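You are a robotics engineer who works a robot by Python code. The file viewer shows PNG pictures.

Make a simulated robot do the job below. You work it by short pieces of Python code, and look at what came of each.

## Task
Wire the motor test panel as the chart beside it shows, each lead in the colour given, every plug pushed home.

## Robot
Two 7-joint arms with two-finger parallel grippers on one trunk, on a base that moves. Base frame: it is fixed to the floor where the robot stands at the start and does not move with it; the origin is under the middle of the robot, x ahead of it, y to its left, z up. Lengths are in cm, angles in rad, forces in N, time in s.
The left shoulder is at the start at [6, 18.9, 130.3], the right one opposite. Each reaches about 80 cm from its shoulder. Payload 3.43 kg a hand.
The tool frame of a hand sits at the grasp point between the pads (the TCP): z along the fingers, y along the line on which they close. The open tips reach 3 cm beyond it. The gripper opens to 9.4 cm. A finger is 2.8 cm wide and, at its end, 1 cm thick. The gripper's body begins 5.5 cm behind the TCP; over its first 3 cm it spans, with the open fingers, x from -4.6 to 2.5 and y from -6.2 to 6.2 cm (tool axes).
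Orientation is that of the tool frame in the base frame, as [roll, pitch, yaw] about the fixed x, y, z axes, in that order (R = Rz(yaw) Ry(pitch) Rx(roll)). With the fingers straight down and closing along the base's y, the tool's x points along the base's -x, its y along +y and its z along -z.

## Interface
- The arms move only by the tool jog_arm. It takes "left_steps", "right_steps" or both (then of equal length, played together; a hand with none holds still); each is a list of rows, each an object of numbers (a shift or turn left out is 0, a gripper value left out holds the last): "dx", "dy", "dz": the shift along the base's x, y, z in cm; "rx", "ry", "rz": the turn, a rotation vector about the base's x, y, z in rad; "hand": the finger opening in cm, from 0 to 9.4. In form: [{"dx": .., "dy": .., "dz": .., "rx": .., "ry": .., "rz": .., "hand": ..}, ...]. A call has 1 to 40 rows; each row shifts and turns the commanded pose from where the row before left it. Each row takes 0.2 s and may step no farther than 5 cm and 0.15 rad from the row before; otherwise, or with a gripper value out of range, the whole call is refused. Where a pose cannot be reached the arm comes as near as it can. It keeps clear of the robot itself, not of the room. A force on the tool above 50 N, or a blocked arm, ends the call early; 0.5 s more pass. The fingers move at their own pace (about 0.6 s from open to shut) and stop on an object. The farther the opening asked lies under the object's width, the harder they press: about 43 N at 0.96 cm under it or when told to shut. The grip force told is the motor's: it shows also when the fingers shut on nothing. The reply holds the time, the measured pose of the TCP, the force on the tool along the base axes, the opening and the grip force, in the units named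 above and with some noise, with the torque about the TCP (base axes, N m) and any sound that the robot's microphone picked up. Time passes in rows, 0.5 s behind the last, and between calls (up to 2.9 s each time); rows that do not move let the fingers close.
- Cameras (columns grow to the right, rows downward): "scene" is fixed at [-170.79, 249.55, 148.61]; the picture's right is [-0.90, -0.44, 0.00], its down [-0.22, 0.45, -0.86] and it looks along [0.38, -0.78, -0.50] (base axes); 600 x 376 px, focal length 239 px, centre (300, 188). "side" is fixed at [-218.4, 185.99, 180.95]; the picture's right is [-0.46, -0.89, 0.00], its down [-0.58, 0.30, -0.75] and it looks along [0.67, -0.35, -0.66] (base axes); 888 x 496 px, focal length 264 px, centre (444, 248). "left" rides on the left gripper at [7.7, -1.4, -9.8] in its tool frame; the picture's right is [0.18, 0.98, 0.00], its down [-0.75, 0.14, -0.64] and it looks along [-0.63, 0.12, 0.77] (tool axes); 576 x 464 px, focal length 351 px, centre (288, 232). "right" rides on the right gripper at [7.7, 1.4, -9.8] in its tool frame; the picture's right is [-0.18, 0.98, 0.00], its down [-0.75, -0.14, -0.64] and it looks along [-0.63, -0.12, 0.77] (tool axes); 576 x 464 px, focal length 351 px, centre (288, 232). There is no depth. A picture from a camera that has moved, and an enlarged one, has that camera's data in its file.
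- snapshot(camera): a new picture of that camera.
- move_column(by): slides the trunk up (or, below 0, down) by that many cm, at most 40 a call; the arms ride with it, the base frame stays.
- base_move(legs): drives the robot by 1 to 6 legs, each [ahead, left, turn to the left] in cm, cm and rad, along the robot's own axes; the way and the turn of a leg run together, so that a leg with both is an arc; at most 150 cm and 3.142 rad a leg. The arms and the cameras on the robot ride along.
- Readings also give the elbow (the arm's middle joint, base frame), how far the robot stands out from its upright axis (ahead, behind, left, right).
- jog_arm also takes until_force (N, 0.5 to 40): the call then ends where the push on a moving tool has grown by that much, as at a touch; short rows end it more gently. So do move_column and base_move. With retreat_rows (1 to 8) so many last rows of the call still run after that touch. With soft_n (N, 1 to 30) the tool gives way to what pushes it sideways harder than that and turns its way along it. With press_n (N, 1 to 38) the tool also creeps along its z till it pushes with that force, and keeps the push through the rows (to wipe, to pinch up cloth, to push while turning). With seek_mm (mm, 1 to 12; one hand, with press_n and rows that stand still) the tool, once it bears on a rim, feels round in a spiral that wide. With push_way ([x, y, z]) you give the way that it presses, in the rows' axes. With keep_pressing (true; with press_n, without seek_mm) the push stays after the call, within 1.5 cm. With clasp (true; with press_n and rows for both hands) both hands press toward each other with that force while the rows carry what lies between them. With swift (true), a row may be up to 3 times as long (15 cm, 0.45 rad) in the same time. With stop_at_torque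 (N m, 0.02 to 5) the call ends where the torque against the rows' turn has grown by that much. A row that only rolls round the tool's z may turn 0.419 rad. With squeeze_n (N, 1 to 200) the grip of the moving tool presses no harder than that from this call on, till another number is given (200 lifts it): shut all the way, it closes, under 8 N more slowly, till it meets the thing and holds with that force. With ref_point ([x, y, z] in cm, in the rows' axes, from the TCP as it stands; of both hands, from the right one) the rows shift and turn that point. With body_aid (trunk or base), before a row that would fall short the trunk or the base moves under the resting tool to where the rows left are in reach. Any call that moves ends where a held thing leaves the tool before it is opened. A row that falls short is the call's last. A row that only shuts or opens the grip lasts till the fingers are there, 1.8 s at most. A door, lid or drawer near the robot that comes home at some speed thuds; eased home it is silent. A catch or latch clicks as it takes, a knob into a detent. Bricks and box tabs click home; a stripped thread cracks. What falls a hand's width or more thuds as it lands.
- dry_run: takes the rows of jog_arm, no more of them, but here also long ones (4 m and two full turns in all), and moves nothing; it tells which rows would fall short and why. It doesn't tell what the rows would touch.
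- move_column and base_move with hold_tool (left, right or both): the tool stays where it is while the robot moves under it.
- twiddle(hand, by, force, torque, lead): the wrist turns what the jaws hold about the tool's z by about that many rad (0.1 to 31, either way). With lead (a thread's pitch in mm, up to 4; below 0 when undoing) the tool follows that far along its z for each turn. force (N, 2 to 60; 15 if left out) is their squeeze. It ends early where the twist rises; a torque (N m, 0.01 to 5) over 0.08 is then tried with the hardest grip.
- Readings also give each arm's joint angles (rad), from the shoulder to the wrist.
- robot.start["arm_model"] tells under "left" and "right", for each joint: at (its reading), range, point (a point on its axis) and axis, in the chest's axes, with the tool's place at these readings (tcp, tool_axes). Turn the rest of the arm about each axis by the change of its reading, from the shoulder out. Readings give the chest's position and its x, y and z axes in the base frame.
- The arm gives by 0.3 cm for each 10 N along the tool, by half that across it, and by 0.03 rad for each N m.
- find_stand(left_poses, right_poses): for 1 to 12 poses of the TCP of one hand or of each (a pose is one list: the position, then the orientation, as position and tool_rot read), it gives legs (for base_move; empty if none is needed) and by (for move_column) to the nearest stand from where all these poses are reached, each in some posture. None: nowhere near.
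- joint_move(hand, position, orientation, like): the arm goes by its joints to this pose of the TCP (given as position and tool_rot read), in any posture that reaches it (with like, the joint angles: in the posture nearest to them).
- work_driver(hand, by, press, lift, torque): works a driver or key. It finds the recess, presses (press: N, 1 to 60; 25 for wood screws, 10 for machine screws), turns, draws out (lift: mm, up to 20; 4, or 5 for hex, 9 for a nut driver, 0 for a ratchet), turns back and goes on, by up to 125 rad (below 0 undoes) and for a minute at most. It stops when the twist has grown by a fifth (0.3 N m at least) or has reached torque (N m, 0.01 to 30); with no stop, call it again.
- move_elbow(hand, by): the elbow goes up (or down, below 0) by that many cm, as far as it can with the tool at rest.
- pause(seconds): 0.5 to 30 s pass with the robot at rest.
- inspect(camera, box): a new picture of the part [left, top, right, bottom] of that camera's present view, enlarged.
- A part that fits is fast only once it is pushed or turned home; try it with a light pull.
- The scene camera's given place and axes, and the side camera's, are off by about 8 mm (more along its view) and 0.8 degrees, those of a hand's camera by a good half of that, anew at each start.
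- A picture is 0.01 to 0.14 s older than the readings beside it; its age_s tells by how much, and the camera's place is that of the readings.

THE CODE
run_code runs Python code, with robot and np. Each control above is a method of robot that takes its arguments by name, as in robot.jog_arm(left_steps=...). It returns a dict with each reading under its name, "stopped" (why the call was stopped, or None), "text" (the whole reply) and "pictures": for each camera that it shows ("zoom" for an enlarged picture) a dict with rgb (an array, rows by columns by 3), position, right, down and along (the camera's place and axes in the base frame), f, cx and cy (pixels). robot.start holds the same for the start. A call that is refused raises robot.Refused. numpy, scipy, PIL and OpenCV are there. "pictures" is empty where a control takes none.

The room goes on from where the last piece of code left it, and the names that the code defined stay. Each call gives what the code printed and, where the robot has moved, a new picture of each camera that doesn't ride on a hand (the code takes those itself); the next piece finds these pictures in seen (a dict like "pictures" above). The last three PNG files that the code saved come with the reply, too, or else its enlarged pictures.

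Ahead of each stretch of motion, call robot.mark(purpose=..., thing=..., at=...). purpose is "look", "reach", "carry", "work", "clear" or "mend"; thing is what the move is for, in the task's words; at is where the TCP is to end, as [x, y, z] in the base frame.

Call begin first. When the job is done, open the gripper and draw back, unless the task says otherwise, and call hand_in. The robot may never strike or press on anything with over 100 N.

Request:
begin()

```text
The code runs in /workdir/runs/start0.
time: 0.0
left_position: [33.49, 40.98, 114.82]
left_tool_rot: [-3.141, -0.001, 3.141]
left_ft_force: [0.4, 0.4, -0.5]
left_moment: [0.01, -0.02, -0.01]
left_width: 9.39
left_grip_force: 0.0
left_joint angles: [0.675, 0.368, 0.225, 1.974, 0.0, 0.574, -0.675]
left_elbow: [19.62, 29.53, 156.44]
right_position: [34.59, 5.24, 99.86]
right_tool_rot: [-3.139, -0.003, 3.141]
right_ft_force: [0.0, -0.6, -0.9]
right_moment: [0.0, 0.02, 0.01]
right_width: 9.38
right_grip_force: 0.1
right_joint angles: [-0.7, 0.726, 0.422, 1.714, 0.0, 0.281, 0.7]
right_elbow: [26.4, -1.7, 145.83]
trunk travel left (down, up): [-87.5, 11.5]
robot x, y, heading: [0.22, -0.07, -0.0]
stands out: [40.0, 23.0, 47.2, 27.9]
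chest position: [0.18, 0.25, 130.23]
chest axes: [[1.0, 0.0, -0.0013], [0.0, 1.0, -0.0015], [0.0013, 0.0015, 1.0]]
at 0 s; pictures: scene, side
```

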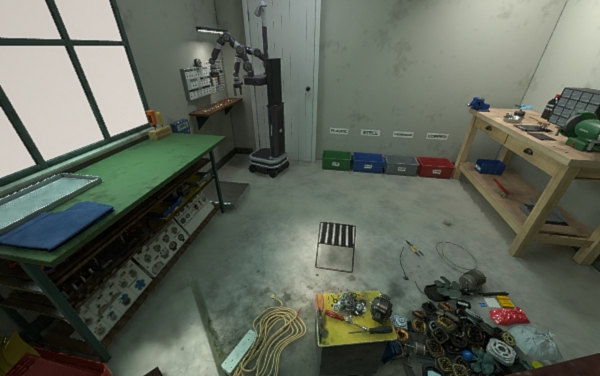

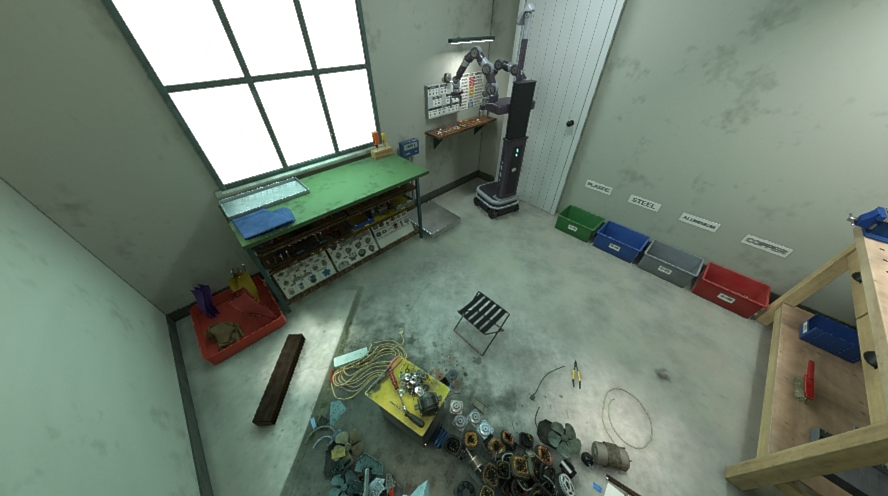

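```python
from PIL import Image
import os
def save(p,name,scale=1):
    im=Image.fromarray(np.asarray(p['rgb']).astype(np.uint8))
    if scale!=1: im=im.resize((int(im.width*scale),int(im.height*scale)),Image.LANCZOS)
    im.save(name)
r=robot.inspect(camera='side',box=[410,30,530,160]); print(r['text']); zs=r['pictures']['zoom']; save(zs,'a.png')
r=robot.snapshot(camera='left'); print(r['text']); L0=r['pictures']['left']; save(L0,'l.png',1.5)
r=robot.snapshot(camera='right'); print(r['text']); R0=r['pictures']['right']; save(R0,'r.png',1.5)
print({k:v for k,v in R0.items() if k!='rgb'})
print(robot.start.keys())
print(robot.start['arm_model'])
```

```text
3.82 times; it has an f, cx and cy of its own
taken
taken
{'position': array([ 26.97,   6.77, 109.64]), 'right': array([ 1.833e-01,  9.830e-01, -6.000e-04]), 'down': array([ 0.7546, -0.1403,  0.6409]), 'along': array([ 0.63  , -0.1179, -0.7676]), 'f': 351.1, 'cx': 288.0, 'cy': 232.0, 'age_s': 0.019}
dict_keys(['stopped', 'text', 'time', 'left_position', 'left_tool_rot', 'left_ft_force', 'left_moment', 'left_width', 'left_grip_force', 'left_joint angles', 'left_elbow', 'right_position', 'right_tool_rot', 'right_ft_force', 'right_moment', 'right_width', 'right_grip_force', 'right_joint angles', 'right_elbow', 'trunk travel left (down, up)', 'robot x, y, heading', 'stands out', 'chest position', 'chest axes', 'pictures', 'arm_model'])
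{'left': {'at': [0.67562, 0.36844, 0.22445, 1.97362, -0.00052, 0.57439, -0.67527], 'range': [[-2.25147, 2.25147], [-0.31416, 2.70526], [-0.45379, 1.65806], [0.03491, 2.56563], [-2.86234, 2.86234], [-2.00713, 0.95993], [-3.00197, 3.00197]], 'point': [[5.84, 18.71, -9.92], [5.83, 18.69, 0.08], [10.27, 22.25, 14.9], [19.43, 29.58, 26.15], [25.38, 34.35, 20.78], [33.2, 40.63, 5.37], [33.21, 40.64, -1.63]], 'axis': [[-0.0013, -0.0015, 1.0], [-0.6254, 0.7803, 0.0003], [-0.6254, 0.7803, 0.0003], [-0.6254, 0.7803, 0.0003], [-0.4254, -0.3413, 0.8382], [-0.6251, 0.7806, 0.0006], [-0.0015, -0.0019, 1.0]], 'slides': [False, False, False, False, False, False, False], 'tcp': [33.23, 40.66, -15.13], 'tool_axes': [[-1.0, 0.0, -0.0015], [0.0, 1.0, 0.0019], [0.0015, 0.0019, -1.0]]}, 'right': {'at': [-0.70023, 0.72536, 0.42237, 1.71304, 0.00035, 0.28013, 0.69988], 'range': [[-2.25147, 2.25147], [-0.31416, 2.70526], [-0.45379, 1.65806], [0.03491, 2.56563], [-2.86234, 2.86234], [-2.00713, 0.95993], [-3.00197, 3.00197]], 'point': [[5.84, -19.06, -9.98], [5.83, -19.07, 0.02], [13.87, -12.3, 11.92], [26.02, -2.06, 15.31], [30.41, 1.64, 7.96], [34.33, 4.95, -9.7], [34.34, 4.96, -16.7]], 'axis': [[0.0013, 0.0015, -1.0], [-0.6444, 0.7646, 0.0003], [-0.6444, 0.7646, 0.0003], [-0.6444, 0.7646, 0.0003], [0.2131, 0.18, -0.9603], [-0.6442, 0.7649, 0.0004], [0.0016, 0.0019, -1.0]], 'slides': [False, False, False, False, False, False, False], 'tcp': [34.37, 4.99, -30.2], 'tool_axes': [[-1.0, -0.0001, -0.0016], [-0.0001, 1.0, 0.0019], [0.0016, 0.0019, -1.0]]}}
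at 0 s; pictures: a.png, l.png, r.png
```

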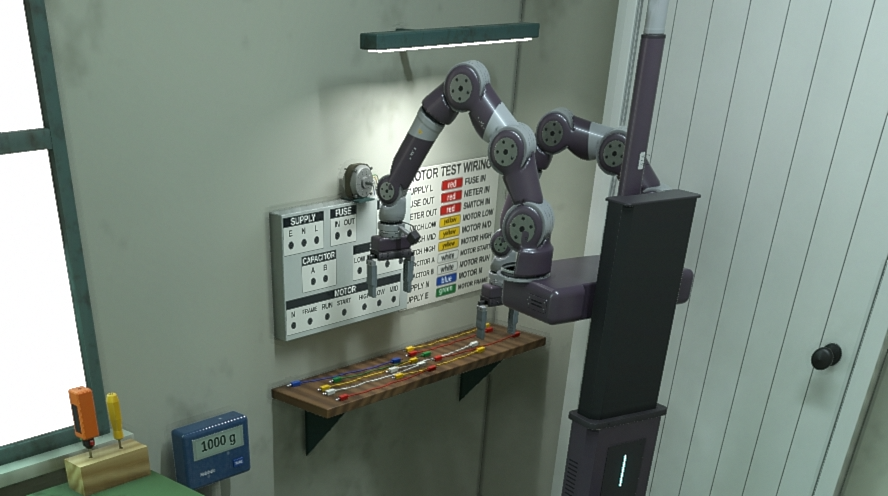

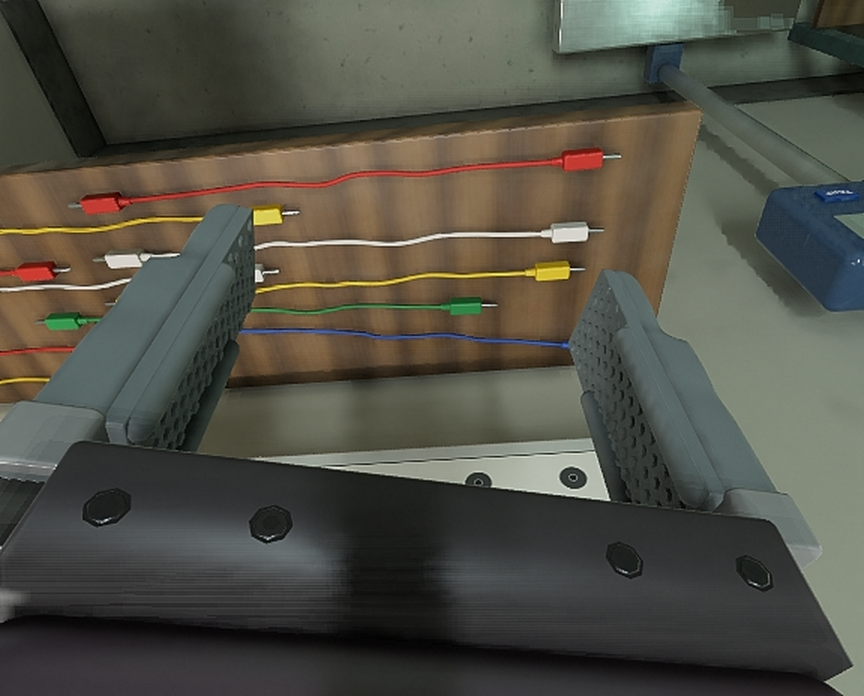

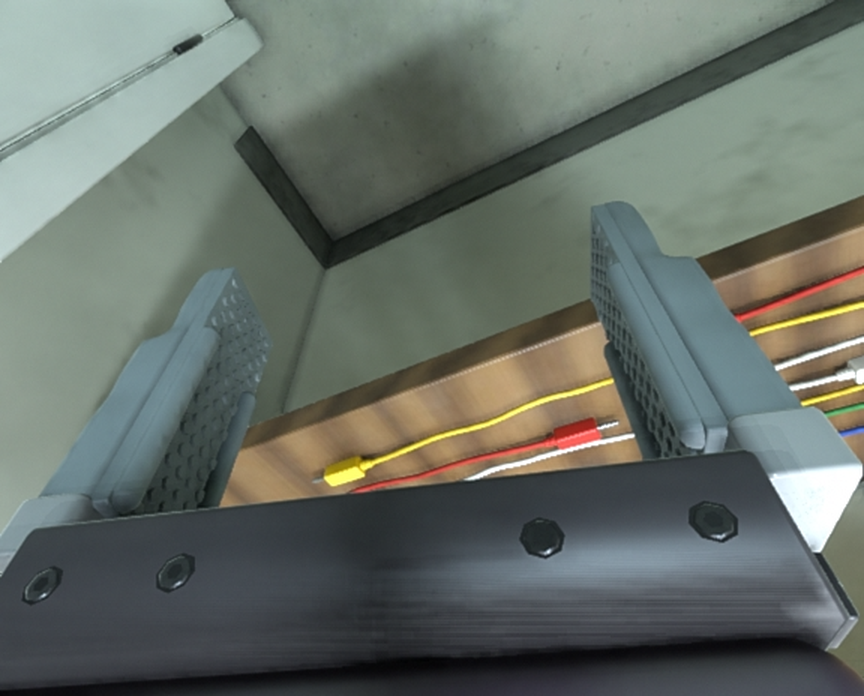

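```python
def zoom(cam,box,name,scale=1):
    r=robot.inspect(camera=cam,box=box); p=r['pictures']['zoom']; save(p,name,scale); print(name,r['text'],p['rgb'].shape,p['f'],p['cx'],p['cy']); return p
zA=zoom('side',[420,76,490,124],'a.png',1.5)
zB=zoom('scene',[176,54,232,104],'b.png',2)
zC=zoom('side',[420,108,500,150],'c.png',1.5)
for k in ['scene','side']:
    print({a:b for a,b in robot.start['pictures'][k].items() if a!='rgb'})
```

```text
a.png 10.33 times; it has an f, cx and cy of its own (496, 888, 3) 2729.2 330.3 1777.3
b.png 7.52 times; it has an f, cx and cy of its own (376, 600, 3) 1798.7 1021.9 1007.7
c.png 11.10 times; it has an f, cx and cy of its own (496, 888, 3) 2931.7 266.4 1568.9
{'position': array([-170.79,  249.55,  148.61]), 'right': array([-0.8971, -0.4419,  0.    ]), 'down': array([-0.2223,  0.4514, -0.8642]), 'along': array([ 0.3819, -0.7752, -0.5032]), 'f': 239.2, 'cx': 300.0, 'cy': 188.0, 'age_s': 0.044}
{'position': array([-218.4 ,  185.99,  180.95]), 'right': array([-0.4626, -0.8866,  0.    ]), 'down': array([-0.5823,  0.3038, -0.7541]), 'along': array([ 0.6685, -0.3488, -0.6568]), 'f': 264.1, 'cx': 444.0, 'cy': 248.0, 'age_s': 0.02}
at 0 s; pictures: a.png, b.png, c.png
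```

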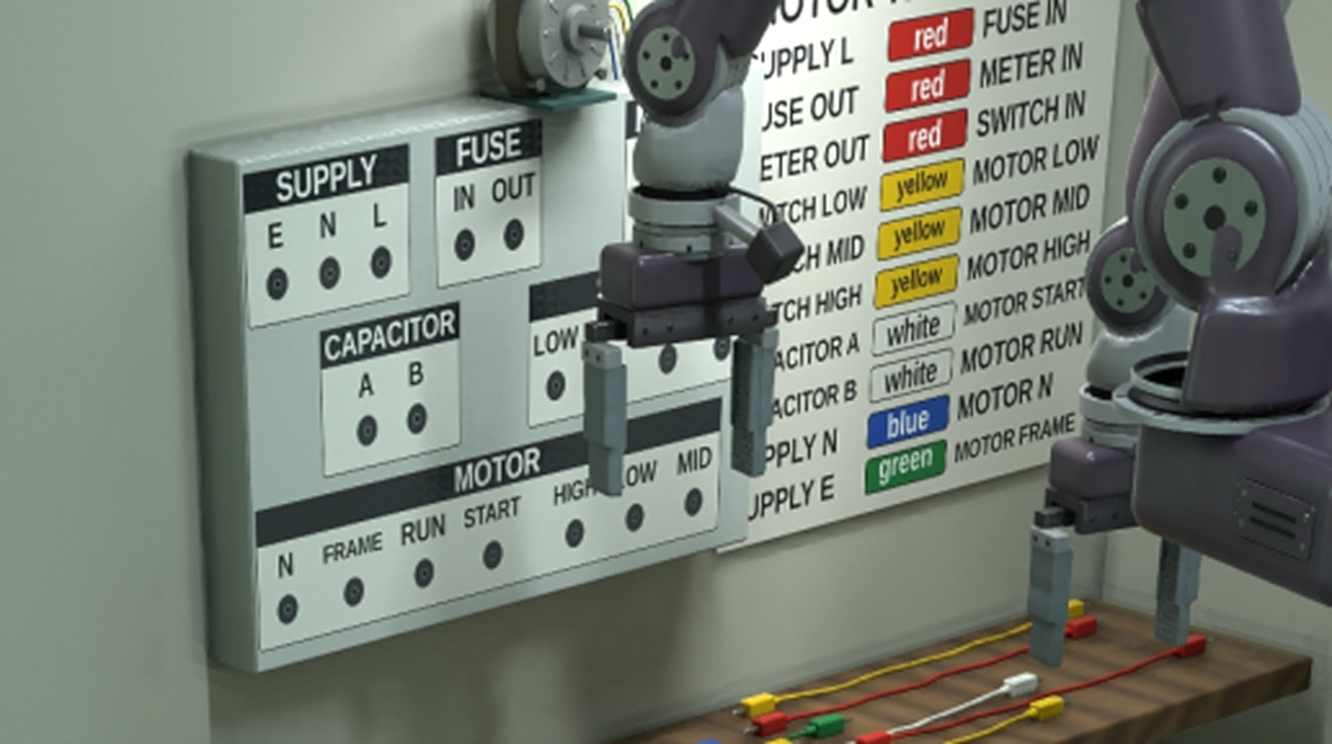

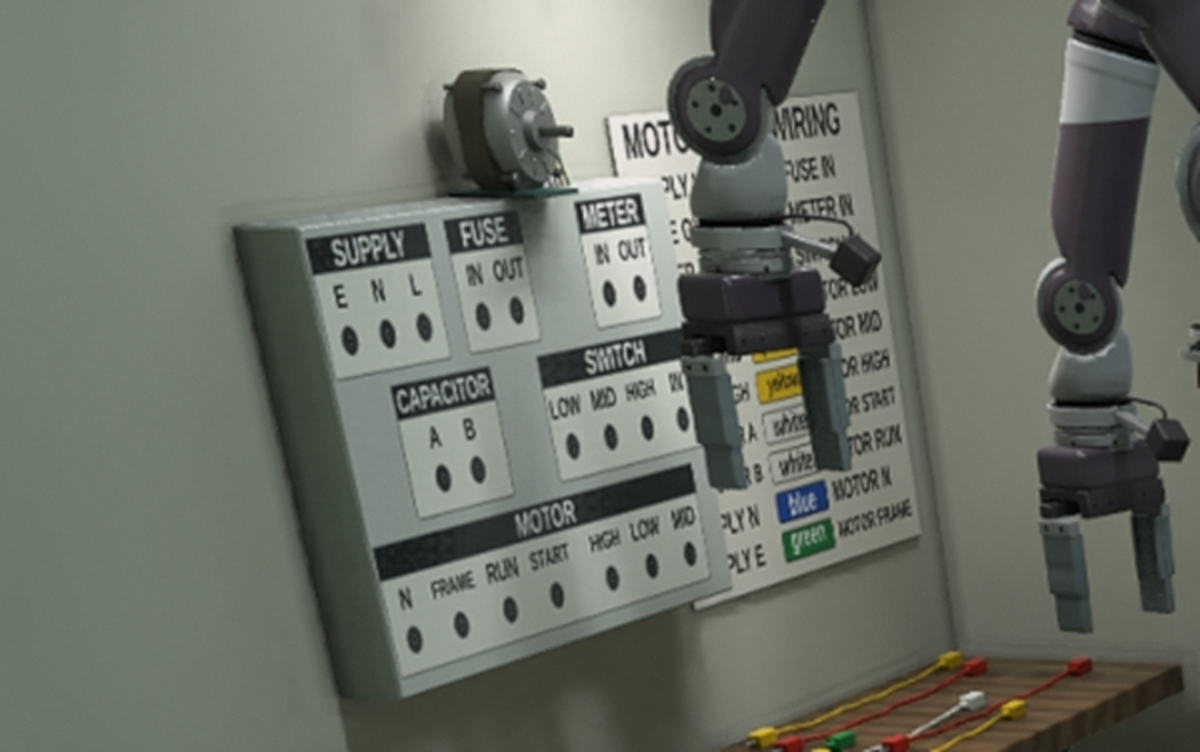

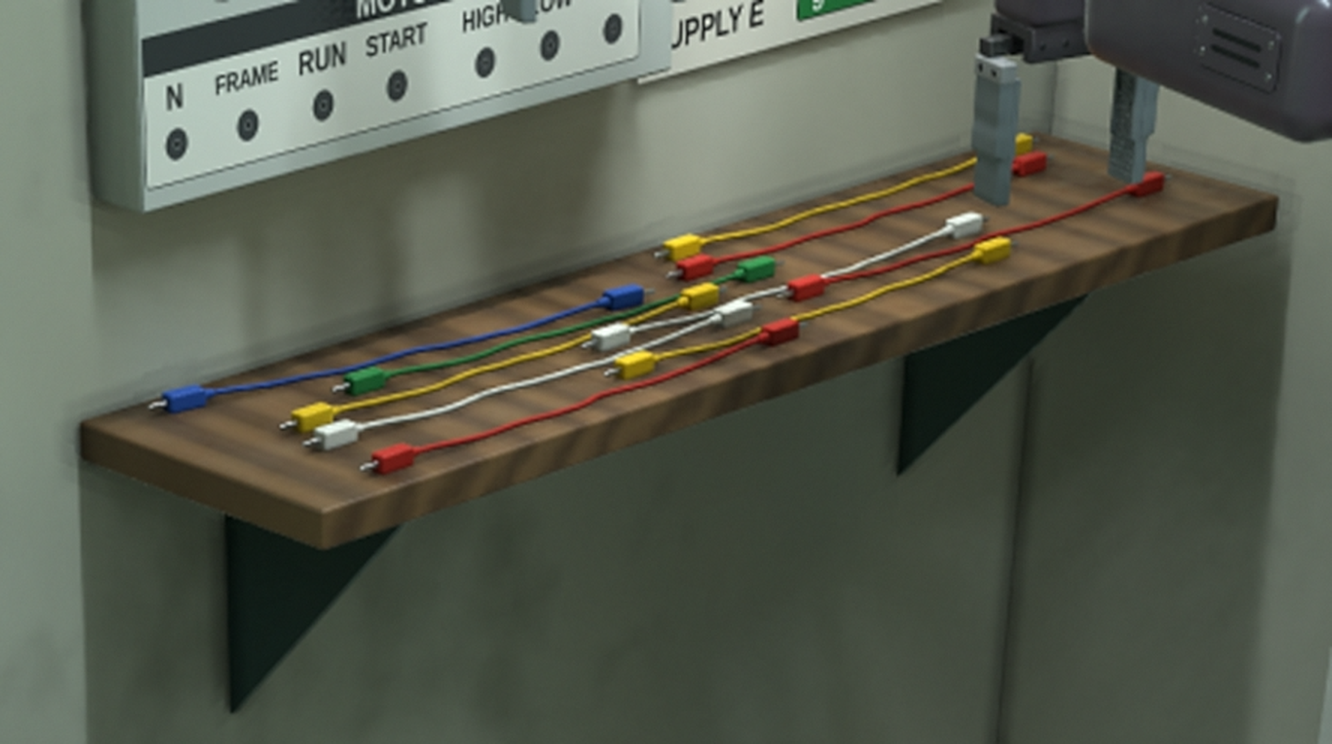

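```python
zD=zoom('scene',[186,92,246,124],'a.png',2.2)
zE=zoom('left',[288,60,480,215],'b.png',2)
zF=zoom('left',[0,100,210,269],'c.png',2)
```

```text
a.png 10.00 times; it has an f, cx and cy of its own (376, 600, 3) 2391.8 1140.0 988.0
b.png 2.99 times; it has an f, cx and cy of its own (464, 576, 3) 1051.0 0.6 514.9
c.png 2.74 times; it has an f, cx and cy of its own (464, 576, 3) 963.0 789.9 362.3
at 0 s; pictures: a.png, b.png, c.png
```

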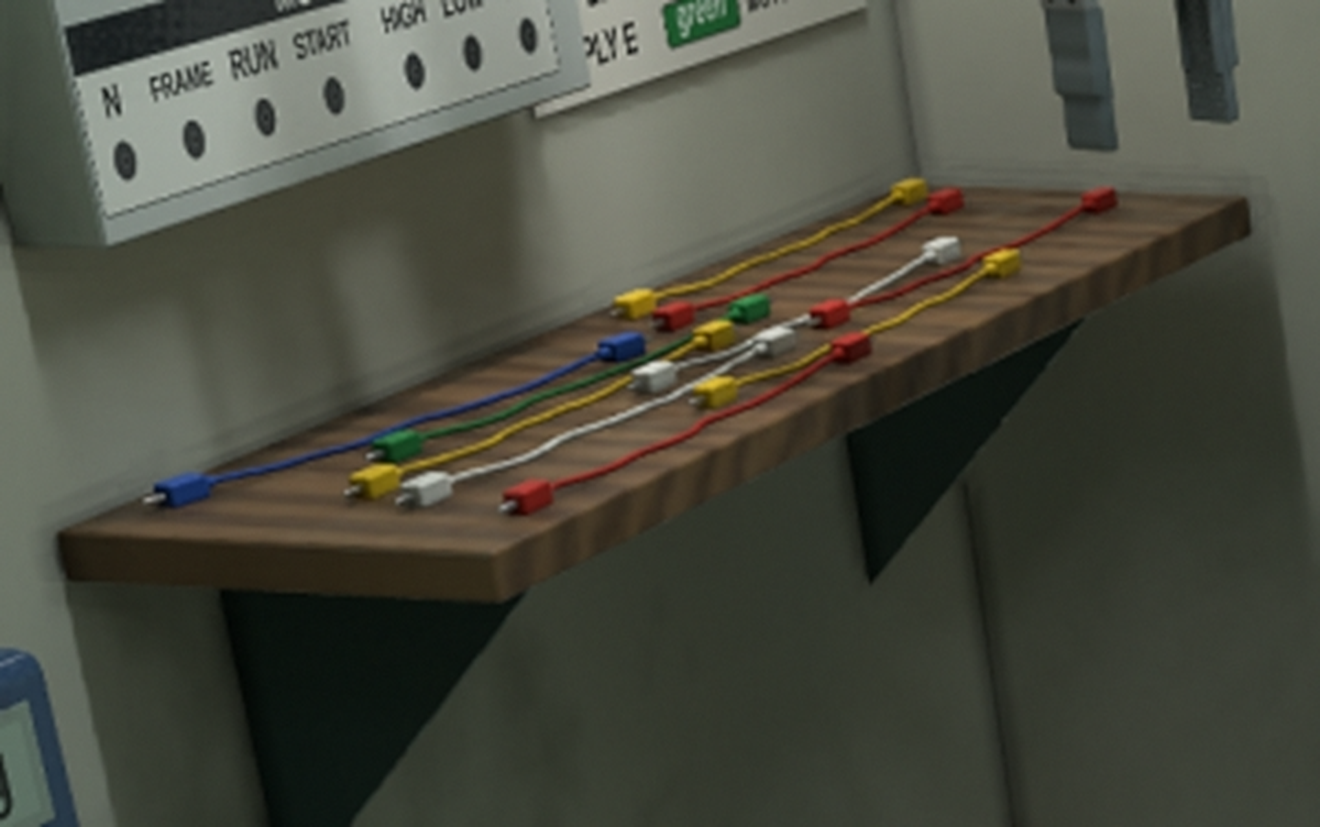

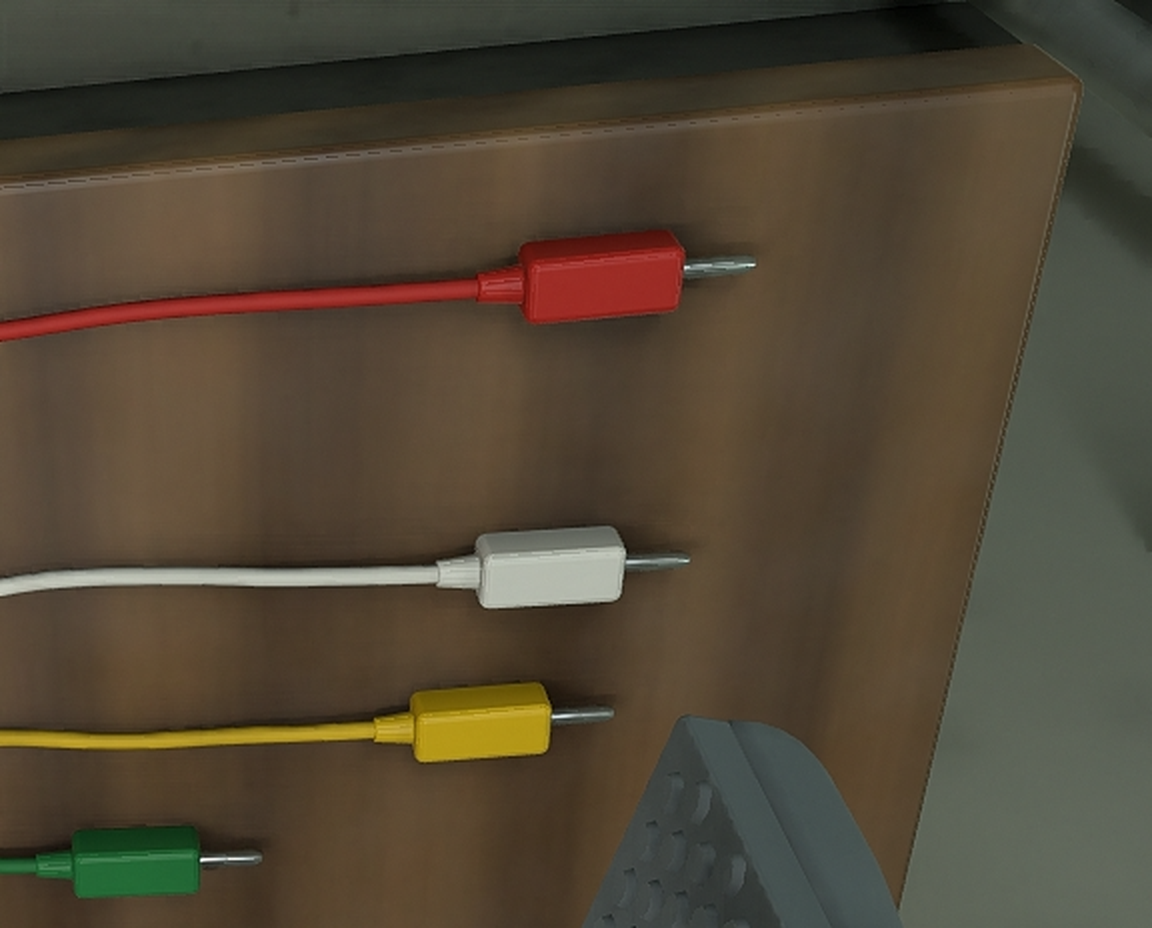

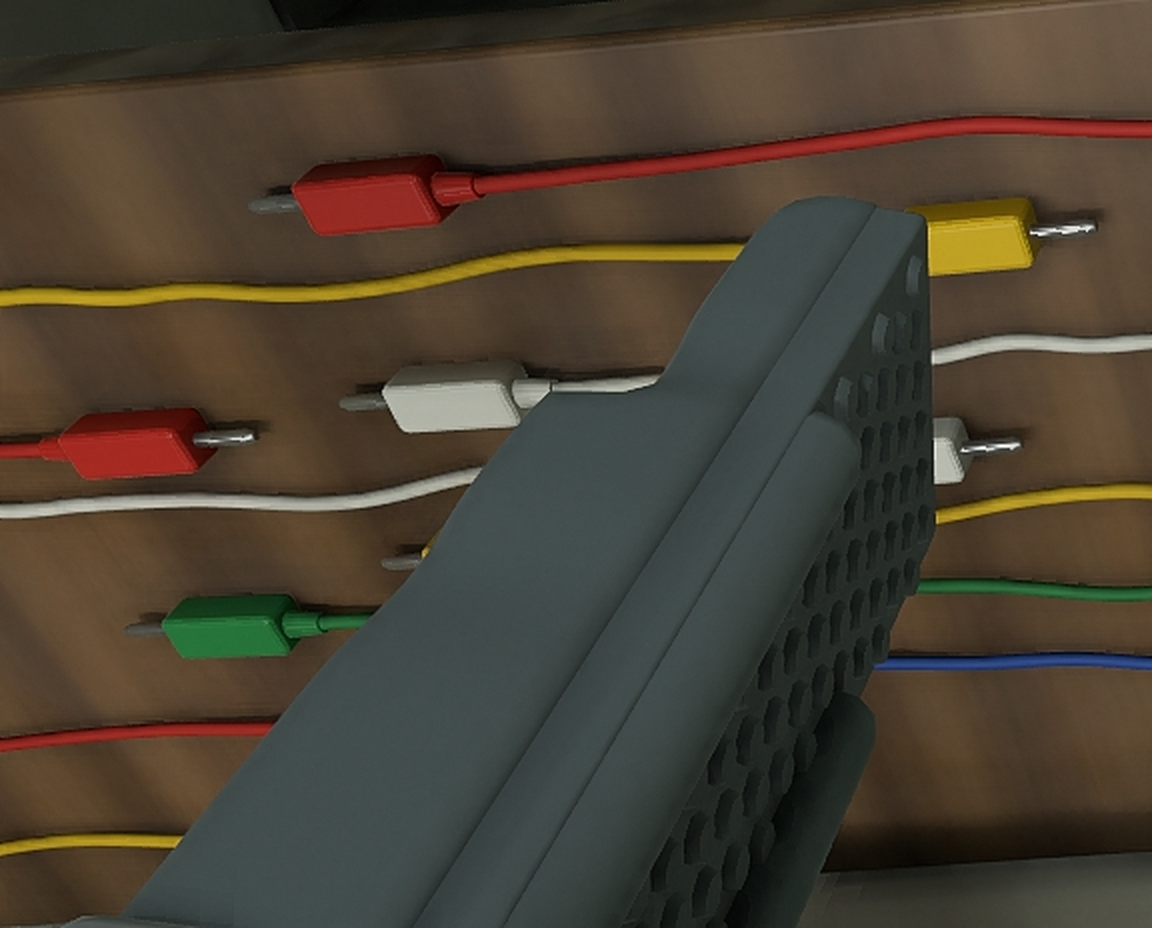

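```python
from scipy.spatial.transform import Rotation as Rot
from scipy.optimize import least_squares
import cv2
np.set_printoptions(precision=2,suppress=True,linewidth=150)
obs=[]
def add(p,cam,sc,d,sig=1.0):
    for k,(u,v) in d.items(): obs.append((k,cam,p,u/sc,v/sc,sig))
add(zC,'side',1.5,dict(bL=(184,399),bR=(624,297),gL=(365,380),gR=(757,268),yAL=(311,417),yAR=(700,296),wAL=(336,434),wAR=(734,314),rAL=(393,458),rAR=(780,331),yBL=(634,365),yBR=(992,249),wBL=(610,336),wBR=(964,225),rBL=(804,288),rBR=(1146,184),rCL=(694,266),rCR=(1029,163),yCL=(682,247),yCR=(1016,146)))
add(zD,'scene',2.2,dict(bL=(183,490),bR=(622,347),gL=(398,445),gR=(750,308),yAL=(375,481),yAR=(713,334),wAL=(428,488),wAR=(775,342),rAL=(528,496),rAR=(851,347),yBL=(715,391),yBR=(1001,263),wBL=(655,376),wBR=(941,250),rBL=(829,313),rBR=(1098,200),rCL=(675,316),rCR=(945,201),yCL=(634,303),yCR=(908,190)))
add(zE,'left',2,dict(rAL=(603,277),wAL=(551,567),yAL=(481,722),gL=(137,861)),1.5)
add(zF,'left',2,dict(rAR=(370,195),wAR=(455,396),rBL=(137,443),gR=(230,626)),1.5)
add(R0,'right',1.5,dict(yBR=(344,471),rBL=(576,433)))
add(zA,'side',1.5,dict(SE=(277,284),SN=(329,272),SL=(381,262),FI=(464,244),FO=(513,234),CA=(367,429),CB=(416,418),WL=(555,384),WH=(668,358),MN=(287,608),MF=(353,591),MR=(424,573),MS=(492,554),MH=(574,533),ML=(634,517),MM=(693,501)))
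add(zB,'scene',2,dict(SE=(349,340),SN=(387,333),SL=(424,327),FI=(483,316),FO=(516,310),EI=(609,293),EO=(639,288),CA=(443,478),CB=(477,469),WL=(572,446),WM=(610,437),WH=(647,428),WI=(682,419),MN=(414,639),MF=(461,624),MR=(510,609),MS=(557,595),MH=(612,578),ML=(651,565),MM=(689,553)))
add(L0,'left',1.5,dict(MN=(573,478),MF=(478,482)))
add(zA,'side',1.5,dict(t1=(604,492),t2=(750,473),t3=(1047,662),t4=(1172,641)),2)
add(zB,'scene',2,dict(t1=(728,487),t2=(832,469),t3=(1075,630),t4=(1157,610)),2)
known=dict(t1=np.array([33.49,40.98+5.2,111.82]),t2=np.array([33.49,40.98-5.2,111.82]),t3=np.array([34.59,5.24+5.2,96.86]),t4=np.array([34.59,5.24-5.2,96.86]))
plugs=[k for k in dict.fromkeys(o[0] for o in obs) if k[0] in 'bgywr']
socks=[k for k in dict.fromkeys(o[0] for o in obs) if k[0].isupper()]
cams=['side','scene','left','right']
def projc(p,X,c=np.zeros(6)):
    R=Rot.from_rotvec(c[3:]).as_matrix()@np.array([p['right'],p['down'],p['along']]).T
    q=R.T@(X-p['position']-c[:3])
    return np.array([p['cx']+p['f']*q[0]/q[2],p['cy']+p['f']*q[1]/q[2]])
def unpack(x):
    C={c:x[6*i:6*i+6] for i,c in enumerate(cams)}; i=24
    zs,xp,sl=x[i:i+3]; i+=3; P=dict(known)
    for k in plugs: P[k]=np.array([x[i],x[i+1],zs]); i+=2
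    for k in socks: P[k]=np.array([xp+sl*(x[i]-35),x[i],x[i+1]]); i+=2
    return C,P
def res(x):
    C,P=unpack(x); r=[]
    for k,cam,p,u,v,s in obs: r+=list((projc(p,P[k],C[cam])-[u,v])/s)
    for c in cams:
        s=1 if c in('side','scene') else 0.55
        r+=list(C[c][:3]/(0.6*s))+list(C[c][3:]/(0.01*s))
    return np.array(r)
x0=np.r_[np.zeros(24),88,55,0,[50,25]*len(plugs),[35,110]*len(socks)]
s=least_squares(res,x0); C0,P0=unpack(s.x); print(np.sqrt(np.mean(s.fun**2)),s.x[24:27])
for c in cams: print(c,C0[c][:3],np.degrees(C0[c][3:]))
for k in plugs+socks: print(k,P0[k])
```

```text
1.615420990877312 [86.37 61.57 -0.23]
side [ 0.32 -0.02 -2.15] [-0.04  0.11 -0.12]
scene [0.43 0.77 0.65] [-0.68  1.51  0.34]
left [-1.19 -0.04  0.76] [-0.56 -0.05  1.23]
right [ 0.22 -0.35  0.02] [-0.21 -0.1  -0.07]
bL [52.95 59.71 86.37]
bR [58.89 23.27 86.37]
gL [50.96 47.74 86.37]
gR [60.65 11.55 86.37]
yAL [45.92 54.13 86.37]
yAR [56.81 18.4  86.37]
wAL [42.17 54.25 86.37]
wAR [52.42 18.32 86.37]
rAL [36.44 53.09 86.37]
rAR [47.63 17.37 86.37]
yBL [46.03 29.85 86.37]
yBR [56.66 -5.61 86.37]
wBL [51.79 28.35 86.37]
wBR [62.5  -7.01 86.37]
rBL [55.36 10.75 86.37]
rBR [ 65.1  -24.66  86.37]
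rCL [62.54 15.43 86.37]
rCR [ 73.35 -19.88  86.37]
yCL [66.99 13.86 86.37]
yCR [ 77.74 -21.58  86.37]
SE [ 56.38  57.9  120.35]
SN [ 57.34  53.7  120.49]
SL [ 58.3   49.45 120.54]
FI [ 59.87  42.49 120.72]
FO [ 60.81  38.34 120.8 ]
CA [ 58.01  50.72 110.77]
CB [ 58.95  46.58 110.86]
WL [ 61.68  34.48 111.19]
WH [ 64.    24.25 111.4 ]
MN [ 56.48  57.48 100.53]
MF [ 57.93  51.06 100.63]
MR [ 59.1   45.92 101.07]
MS [ 60.46  39.9  101.27]
MH [ 62.13  32.49 101.44]
ML [ 63.38  26.97 101.61]
MM [ 64.64  21.43 101.79]
EI [ 63.44  26.74 121.15]
EO [ 64.33  22.78 121.21]
WM [ 62.81  29.5  111.28]
WI [ 65.03  19.68 111.54]
at 0 s; pictures: none, as the robot has not moved
```

```python
for k,cam,p,u,v,sg in obs:
    e=projc(p,P0[k],C0[cam])-[u,v]
    if np.linalg.norm(e)>2.5: print(k,cam,e)
z1=zoom('left',[180,250,440,350],'a.png',2)
z2=zoom('right',[150,190,450,350],'b.png',2)
```

```text
gL side [-3.88  1.57]
yAL side [-2.85  1.51]
wAL side [-3.02  1.73]
rAL side [-2.49  1.61]
bL scene [ 1.44 -4.59]
wAL left [-2.27 -1.62]
yAL left [-2.1  -2.02]
gL left [-3.26 -3.23]
MN side [4.02 2.5 ]
MF side [9.84 1.35]
MN scene [-3.4   2.48]
MR scene [-2.9   0.81]
MN left [1.06 5.49]
MF left [8.5  3.63]
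t1 side [-0.41 -3.55]
t2 side [-3.66 -3.55]
t3 side [-2.38 -1.11]
t4 side [-2.91 -0.22]
t1 scene [ 5.63 -0.17]
t2 scene [5.7  1.07]
t3 scene [3.08 3.66]
t4 scene [3.24 4.78]
a.png 2.22 times; it has an f, cx and cy of its own (464, 576, 3) 777.8 239.3 81.4
b.png 1.92 times; it has an f, cx and cy of its own (464, 576, 3) 674.1 265.0 159.0
at 0 s; pictures: a.png, b.png
```

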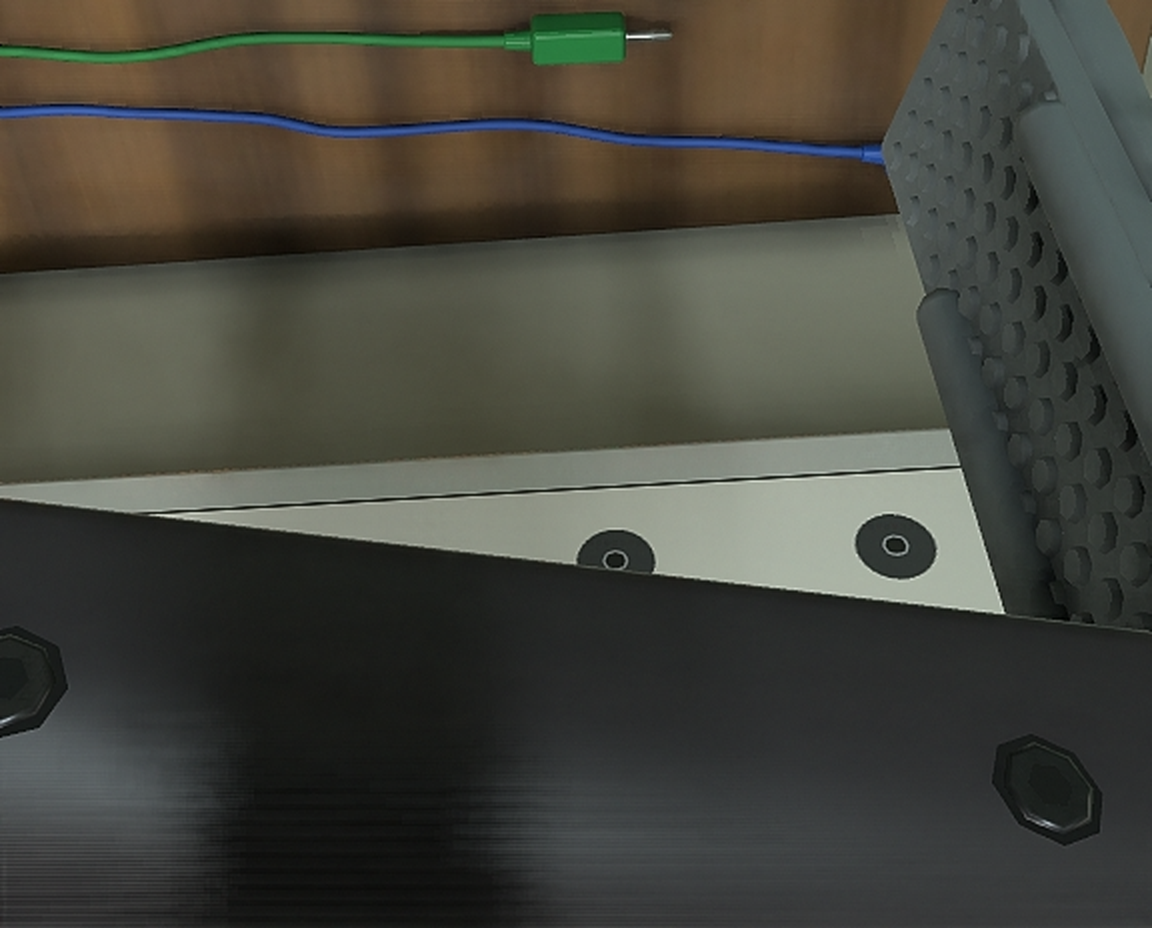

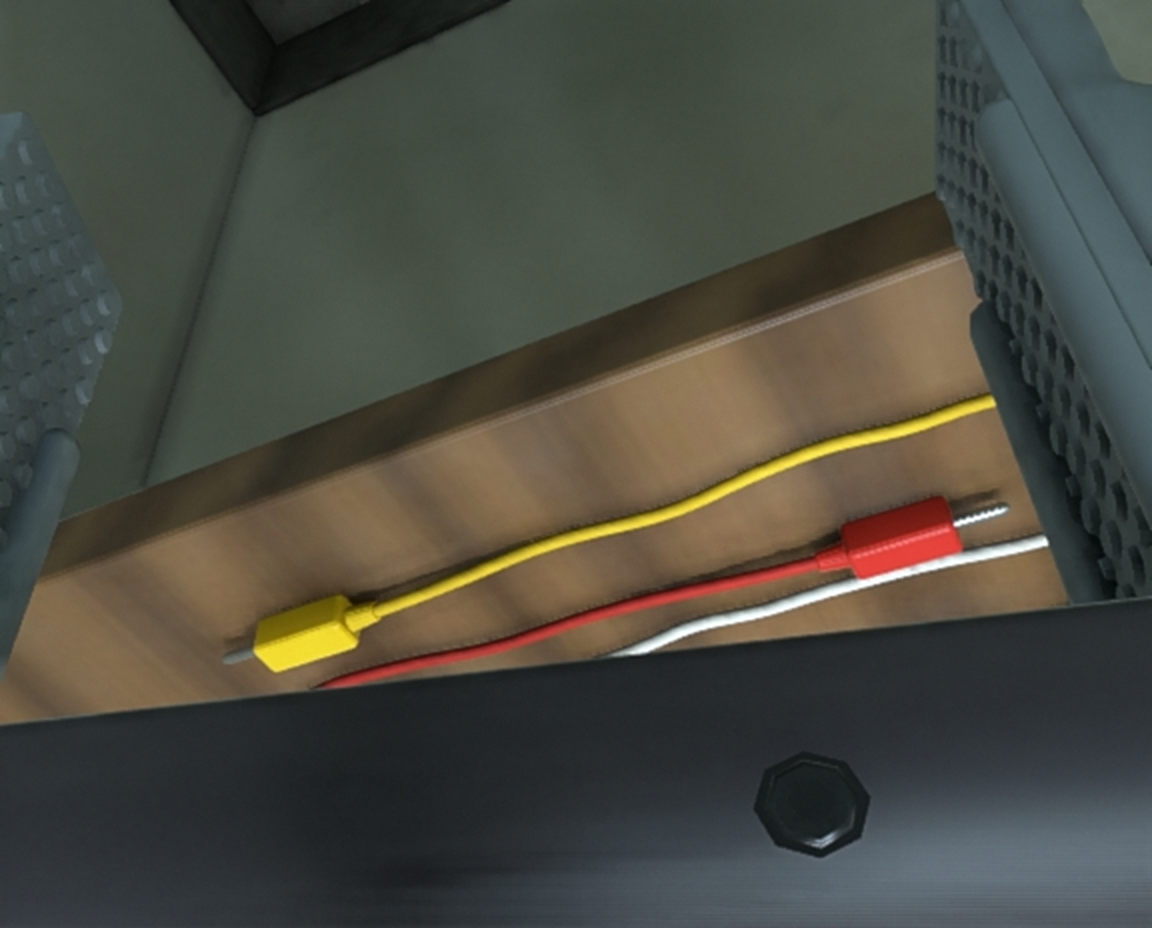

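```python
base_obs=[o for o in obs if not(o[1]=='left' and o[0] in('MN','MF'))]
for lab in [None,('MN','MF'),('MF','MR'),('MR','MS')]:
    obs=list(base_obs)
    if lab: add(z1,'left',2,{lab[0]:(896,545),lab[1]:(615,560)})
    s=least_squares(res,x0); C0,P0=unpack(s.x); print(lab,np.sqrt(np.mean(s.fun**2)),s.x[24:27])
    for c in cams: print('  ',c,C0[c][:3],np.degrees(C0[c][3:]))
    print('  ',P0['MN'],P0['MM'],P0['SE'],P0['EO'],P0['rAL'],P0['rAR'])
```

```text
None 0.2719372178112669 [86.53 58.93 -0.29]
   side [ 0.26 -0.18 -0.01] [ 0.27  0.33 -0.09]
   scene [-0.1   0.36 -0.46] [0.28 0.22 0.15]
   left [-0.19 -0.13 -0.21] [-0.09  0.12  0.22]
   right [-0.07  0.17 -0.06] [0.04 0.05 0.09]
   [ 51.65  60.44 102.51] [ 62.36  23.   102.51] [ 51.65  60.42 121.7 ] [ 62.24  23.41 121.7 ] [37.22 52.76 86.53] [47.3  17.94 86.53]
('MN', 'MF') 1.8070703664212744 [86.31 61.98 -0.25]
   side [ 0.45  0.44 -2.54] [-0.23  0.14 -0.16]
   scene [0.4  0.53 0.54] [-0.86  1.67  0.41]
   left [-1.45 -0.17  1.15] [-0.53 -0.04  1.55]
   right [ 0.3  -0.52  0.06] [-0.3  -0.15 -0.12]
   [ 56.32  57.64 100.24] [ 65.53  20.83 101.52] [ 56.21  58.07 120.24] [ 65.21  22.12 121.03] [36.24 53.19 86.31] [47.76 17.16 86.31]
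('MF', 'MR') 0.2883066698397414 [86.52 58.9  -0.29]
   side [ 0.3  -0.06 -0.07] [ 0.22  0.35 -0.09]
   scene [-0.1   0.31 -0.55] [0.25 0.23 0.16]
   left [-0.24 -0.2  -0.06] [-0.04  0.17  0.32]
   right [-0.04  0.13 -0.06] [0.03 0.04 0.08]
   [ 51.57  60.49 102.5 ] [ 62.34  23.02 102.51] [ 51.57  60.49 121.68] [ 62.22  23.45 121.69] [37.16 52.8  86.52] [47.32 17.88 86.52]
('MR', 'MS') 1.764420785705749 [86.63 55.38 -0.29]
   side [1.53 0.16 2.53] [ 0.44  0.77 -0.19]
   scene [-1.75 -0.09 -1.19] [ 1.33 -1.09  0.1 ]
   left [ 0.45 -1.08 -1.58] [ 1.26 -0.47 -0.64]
   right [-0.44  0.71 -0.11] [0.26 0.21 0.28]
   [ 47.1   63.08 104.14] [ 58.05  25.94 103.74] [ 47.17  62.85 122.96] [ 58.02  26.02 122.46] [38.13 52.22 86.63] [46.99 18.49 86.63]
at 0 s; pictures: none, as the robot has not moved
```

```python
obs=list(base_obs); add(z1,'left',2,{'MF':(896,545),'MR':(615,560)})
s=least_squares(res,x0); C0,P0=unpack(s.x)
th0=np.arctan(-s.x[26]); print(th0,np.degrees(th0))
Rw0=Rot.from_euler('z',th0).as_matrix()
for k in plugs+socks: print(k,Rw0.T@P0[k])
def ray(p,u,v,c=np.zeros(6)):
    R=Rot.from_rotvec(c[3:]).as_matrix()@np.array([p['right'],p['down'],p['along']]).T
    d=R@np.array([(u-p['cx'])/p['f'],(v-p['cy'])/p['f'],1]); return p['position']+c[:3],d/np.linalg.norm(d)
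def tri(rs):
    A=sum(np.eye(3)-np.outer(d,d) for o,d in rs); b=sum((np.eye(3)-np.outer(d,d))@o for o,d in rs)
    X=np.linalg.solve(A,b); return X,[float(np.linalg.norm(np.cross(X-o,d))) for o,d in rs]
def T2(pa,ua,sa,pb,ub,sb):
    X,e=tri([ray(pa,ua[0]/sa,ua[1]/sa,C0['side']),ray(pb,ub[0]/sb,ub[1]/sb,C0['scene'])]); return Rw0.T@X,np.round(e,2)
print('shelf front left',T2(zC,(325,514),1.5,zD,(497,552),2.2))
print('shelf back left',T2(zC,(82,424),1.5,zD,(60,534),2.2))
print('shelf front right',T2(zC,(1277,197),1.5,zD,(1247,199),2.2))
print('panel BL front',T2(zA,(256,670),1.5,zB,(402,697),2))
print('panel TL front',T2(zA,(240,162),1.5,zB,(301,229),2))
print('panel TL back',T2(zA,(190,152),1.5,zB,(235,228),2))
print('panel BR front',T2(zA,(746,540),1.5,zB,(731,587),2))
def onz(o,d,z): return o+d*(z-o[2])/d[2]
for nm,uv,z in [('body top corners',(527,263),87.3),('',(682,252),87.3),('',(530,323),87.3),('',(680,313),87.3),('tip',(756,263),86.52),('pin root',(686,268),86.52),('boot end',(478,288),86.52),('boot root',(522,285),86.52)]:
    print(nm,Rw0.T@onz(*ray(zE,uv[0]/2,uv[1]/2,C0['left']),z))
zoom('left',[365,90,425,125],'a.png',2)
zoom('side',[440,30,510,75],'b.png',1.3)
```

```text
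0.2799620787246505 16.04064553463177
bL [67.89 42.47 86.52]
bR [62.91  6.46 86.52]
gL [62.46 31.42 86.52]
gR [60.91 -4.85 86.52]
yAL [59.57 38.82 86.52]
yAR [59.47  2.48 86.52]
wAL [56.06 39.98 86.52]
wAR [55.17  3.66 86.52]
rAL [50.3  40.48 86.52]
rAR [50.42  4.11 86.52]
yBL [52.39 16.33 86.52]
yBR [ 52.37 -20.04  86.52]
wBL [57.53 13.26 86.52]
wBR [ 57.53 -22.98  86.52]
rBL [55.72 -4.15 86.52]
rBR [ 54.9  -40.24  86.52]
rCL [64.15 -1.95 86.52]
rCR [ 64.24 -38.1   86.52]
yCL [67.98 -4.69 86.52]
yCR [ 67.96 -40.94  86.52]
SE [ 66.27  43.89 121.68]
SN [ 66.27  39.4  121.72]
SL [ 66.27  34.85 121.68]
FI [ 66.27  27.39 121.71]
FO [ 66.27  22.92 121.7 ]
CA [ 66.27  36.35 112.11]
CB [ 66.27  31.92 112.09]
WL [ 66.27  18.89 112.13]
WH [ 66.27   7.83 112.09]
MN [ 66.27  43.89 102.5 ]
MF [ 66.27  37.86 102.44]
MR [ 66.27  31.32 102.42]
MS [ 66.27  24.87 102.48]
MH [ 66.27  16.89 102.45]
ML [ 66.27  10.91 102.48]
MM [ 66.27   4.89 102.51]
EI [ 66.27   9.8  121.72]
EO [ 66.27   5.34 121.69]
WM [ 66.27  13.41 112.05]
WI [ 66.27   2.39 112.06]
shelf front left (array([47.47, 48.97, 85.81]), array([0.08, 0.08]))
shelf back left (array([71.09, 48.55, 85.58]), array([0.03, 0.03]))
shelf front right (array([ 47.82, -46.84,  85.7 ]), array([0.08, 0.08]))
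panel BL front (array([66.36, 46.72, 99.1 ]), array([0.06, 0.06]))
panel TL front (array([ 66.33,  46.54, 128.71]), array([0.04, 0.04]))
panel TL back (array([ 71.15,  46.55, 128.67]), array([0.01, 0.01]))
panel BR front (array([66.43, -0.96, 98.97]), array([0.07, 0.07]))
body top corners [49.64 38.93 87.3 ]
 [49.69 41.64 87.3 ]
 [50.74 39.06 87.3 ]
 [50.79 41.74 87.3 ]
tip [50.31 43.22 86.52]
pin root [50.29 41.98 86.52]
boot end [50.32 38.25 86.52]
boot root [50.33 39.04 86.52]
a.png 9.60 times; it has an f, cx and cy of its own (464, 576, 3) 3370.6 -739.2 1427.2
b.png 11.02 times; it has an f, cx and cy of its own (496, 888, 3) 2911.2 102.3 2402.8
at 0 s; pictures: a.png, b.png
```

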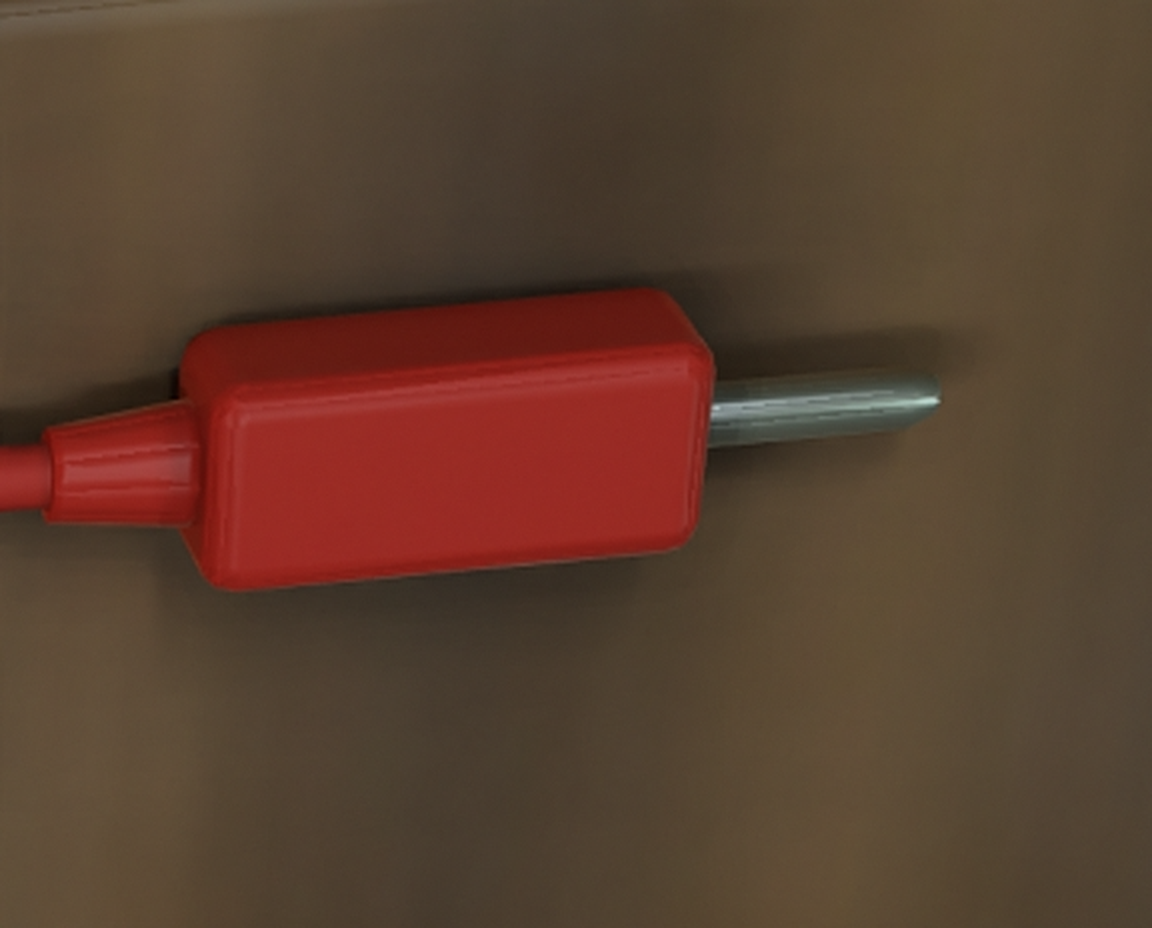

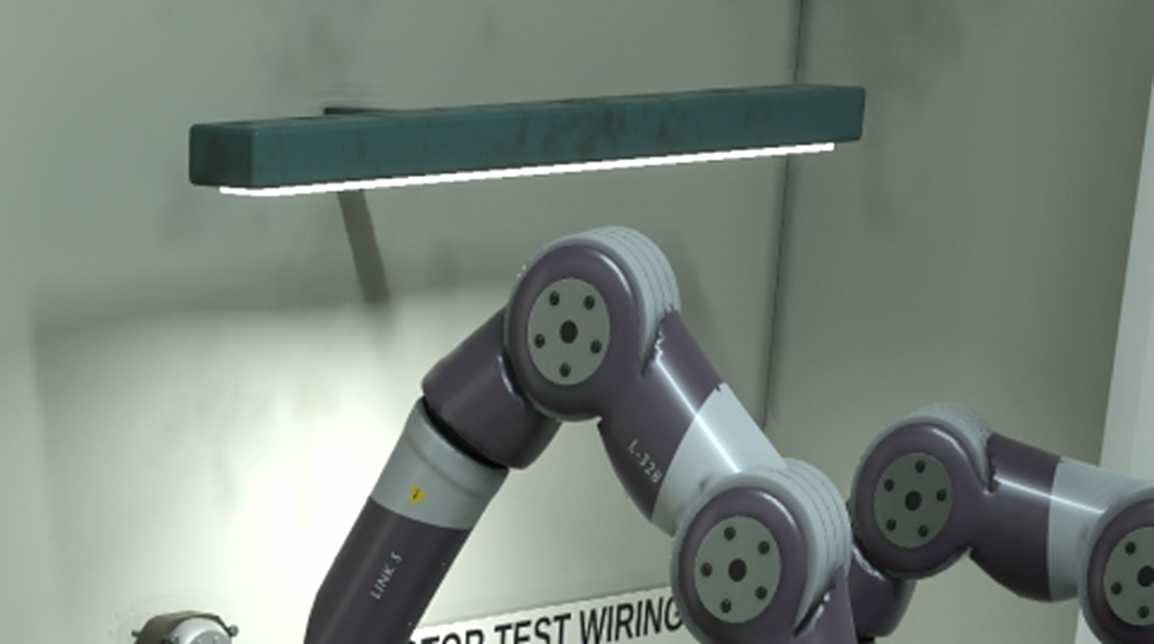

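```python
zG=zoom('side',[444,76,474,112],'a.png',1.5)
zH=zoom('scene',[200,58,226,90],'b.png',2)
zI=zoom('left',[340,160,560,400],'c.png',2)
print('room corner',Rw0.T@onz(*ray(R0,330/1.5,240/1.5,C0['right']),0))
print('door',Rw0.T@onz(*ray(R0,250/1.5,127/1.5,C0['right']),0))
```

```text
a.png 13.78 times; it has an f, cx and cy of its own (496, 888, 3) 3639.0 237.3 2369.8
b.png 11.75 times; it has an f, cx and cy of its own (376, 600, 3) 2810.4 1322.2 1527.5
c.png 1.93 times; it has an f, cx and cy of its own (464, 576, 3) 678.8 19.2 139.2
room corner [ 69.88 -48.21   0.  ]
door [ 41.54 -48.52   0.  ]
at 0 s; pictures: a.png, b.png, c.png
```

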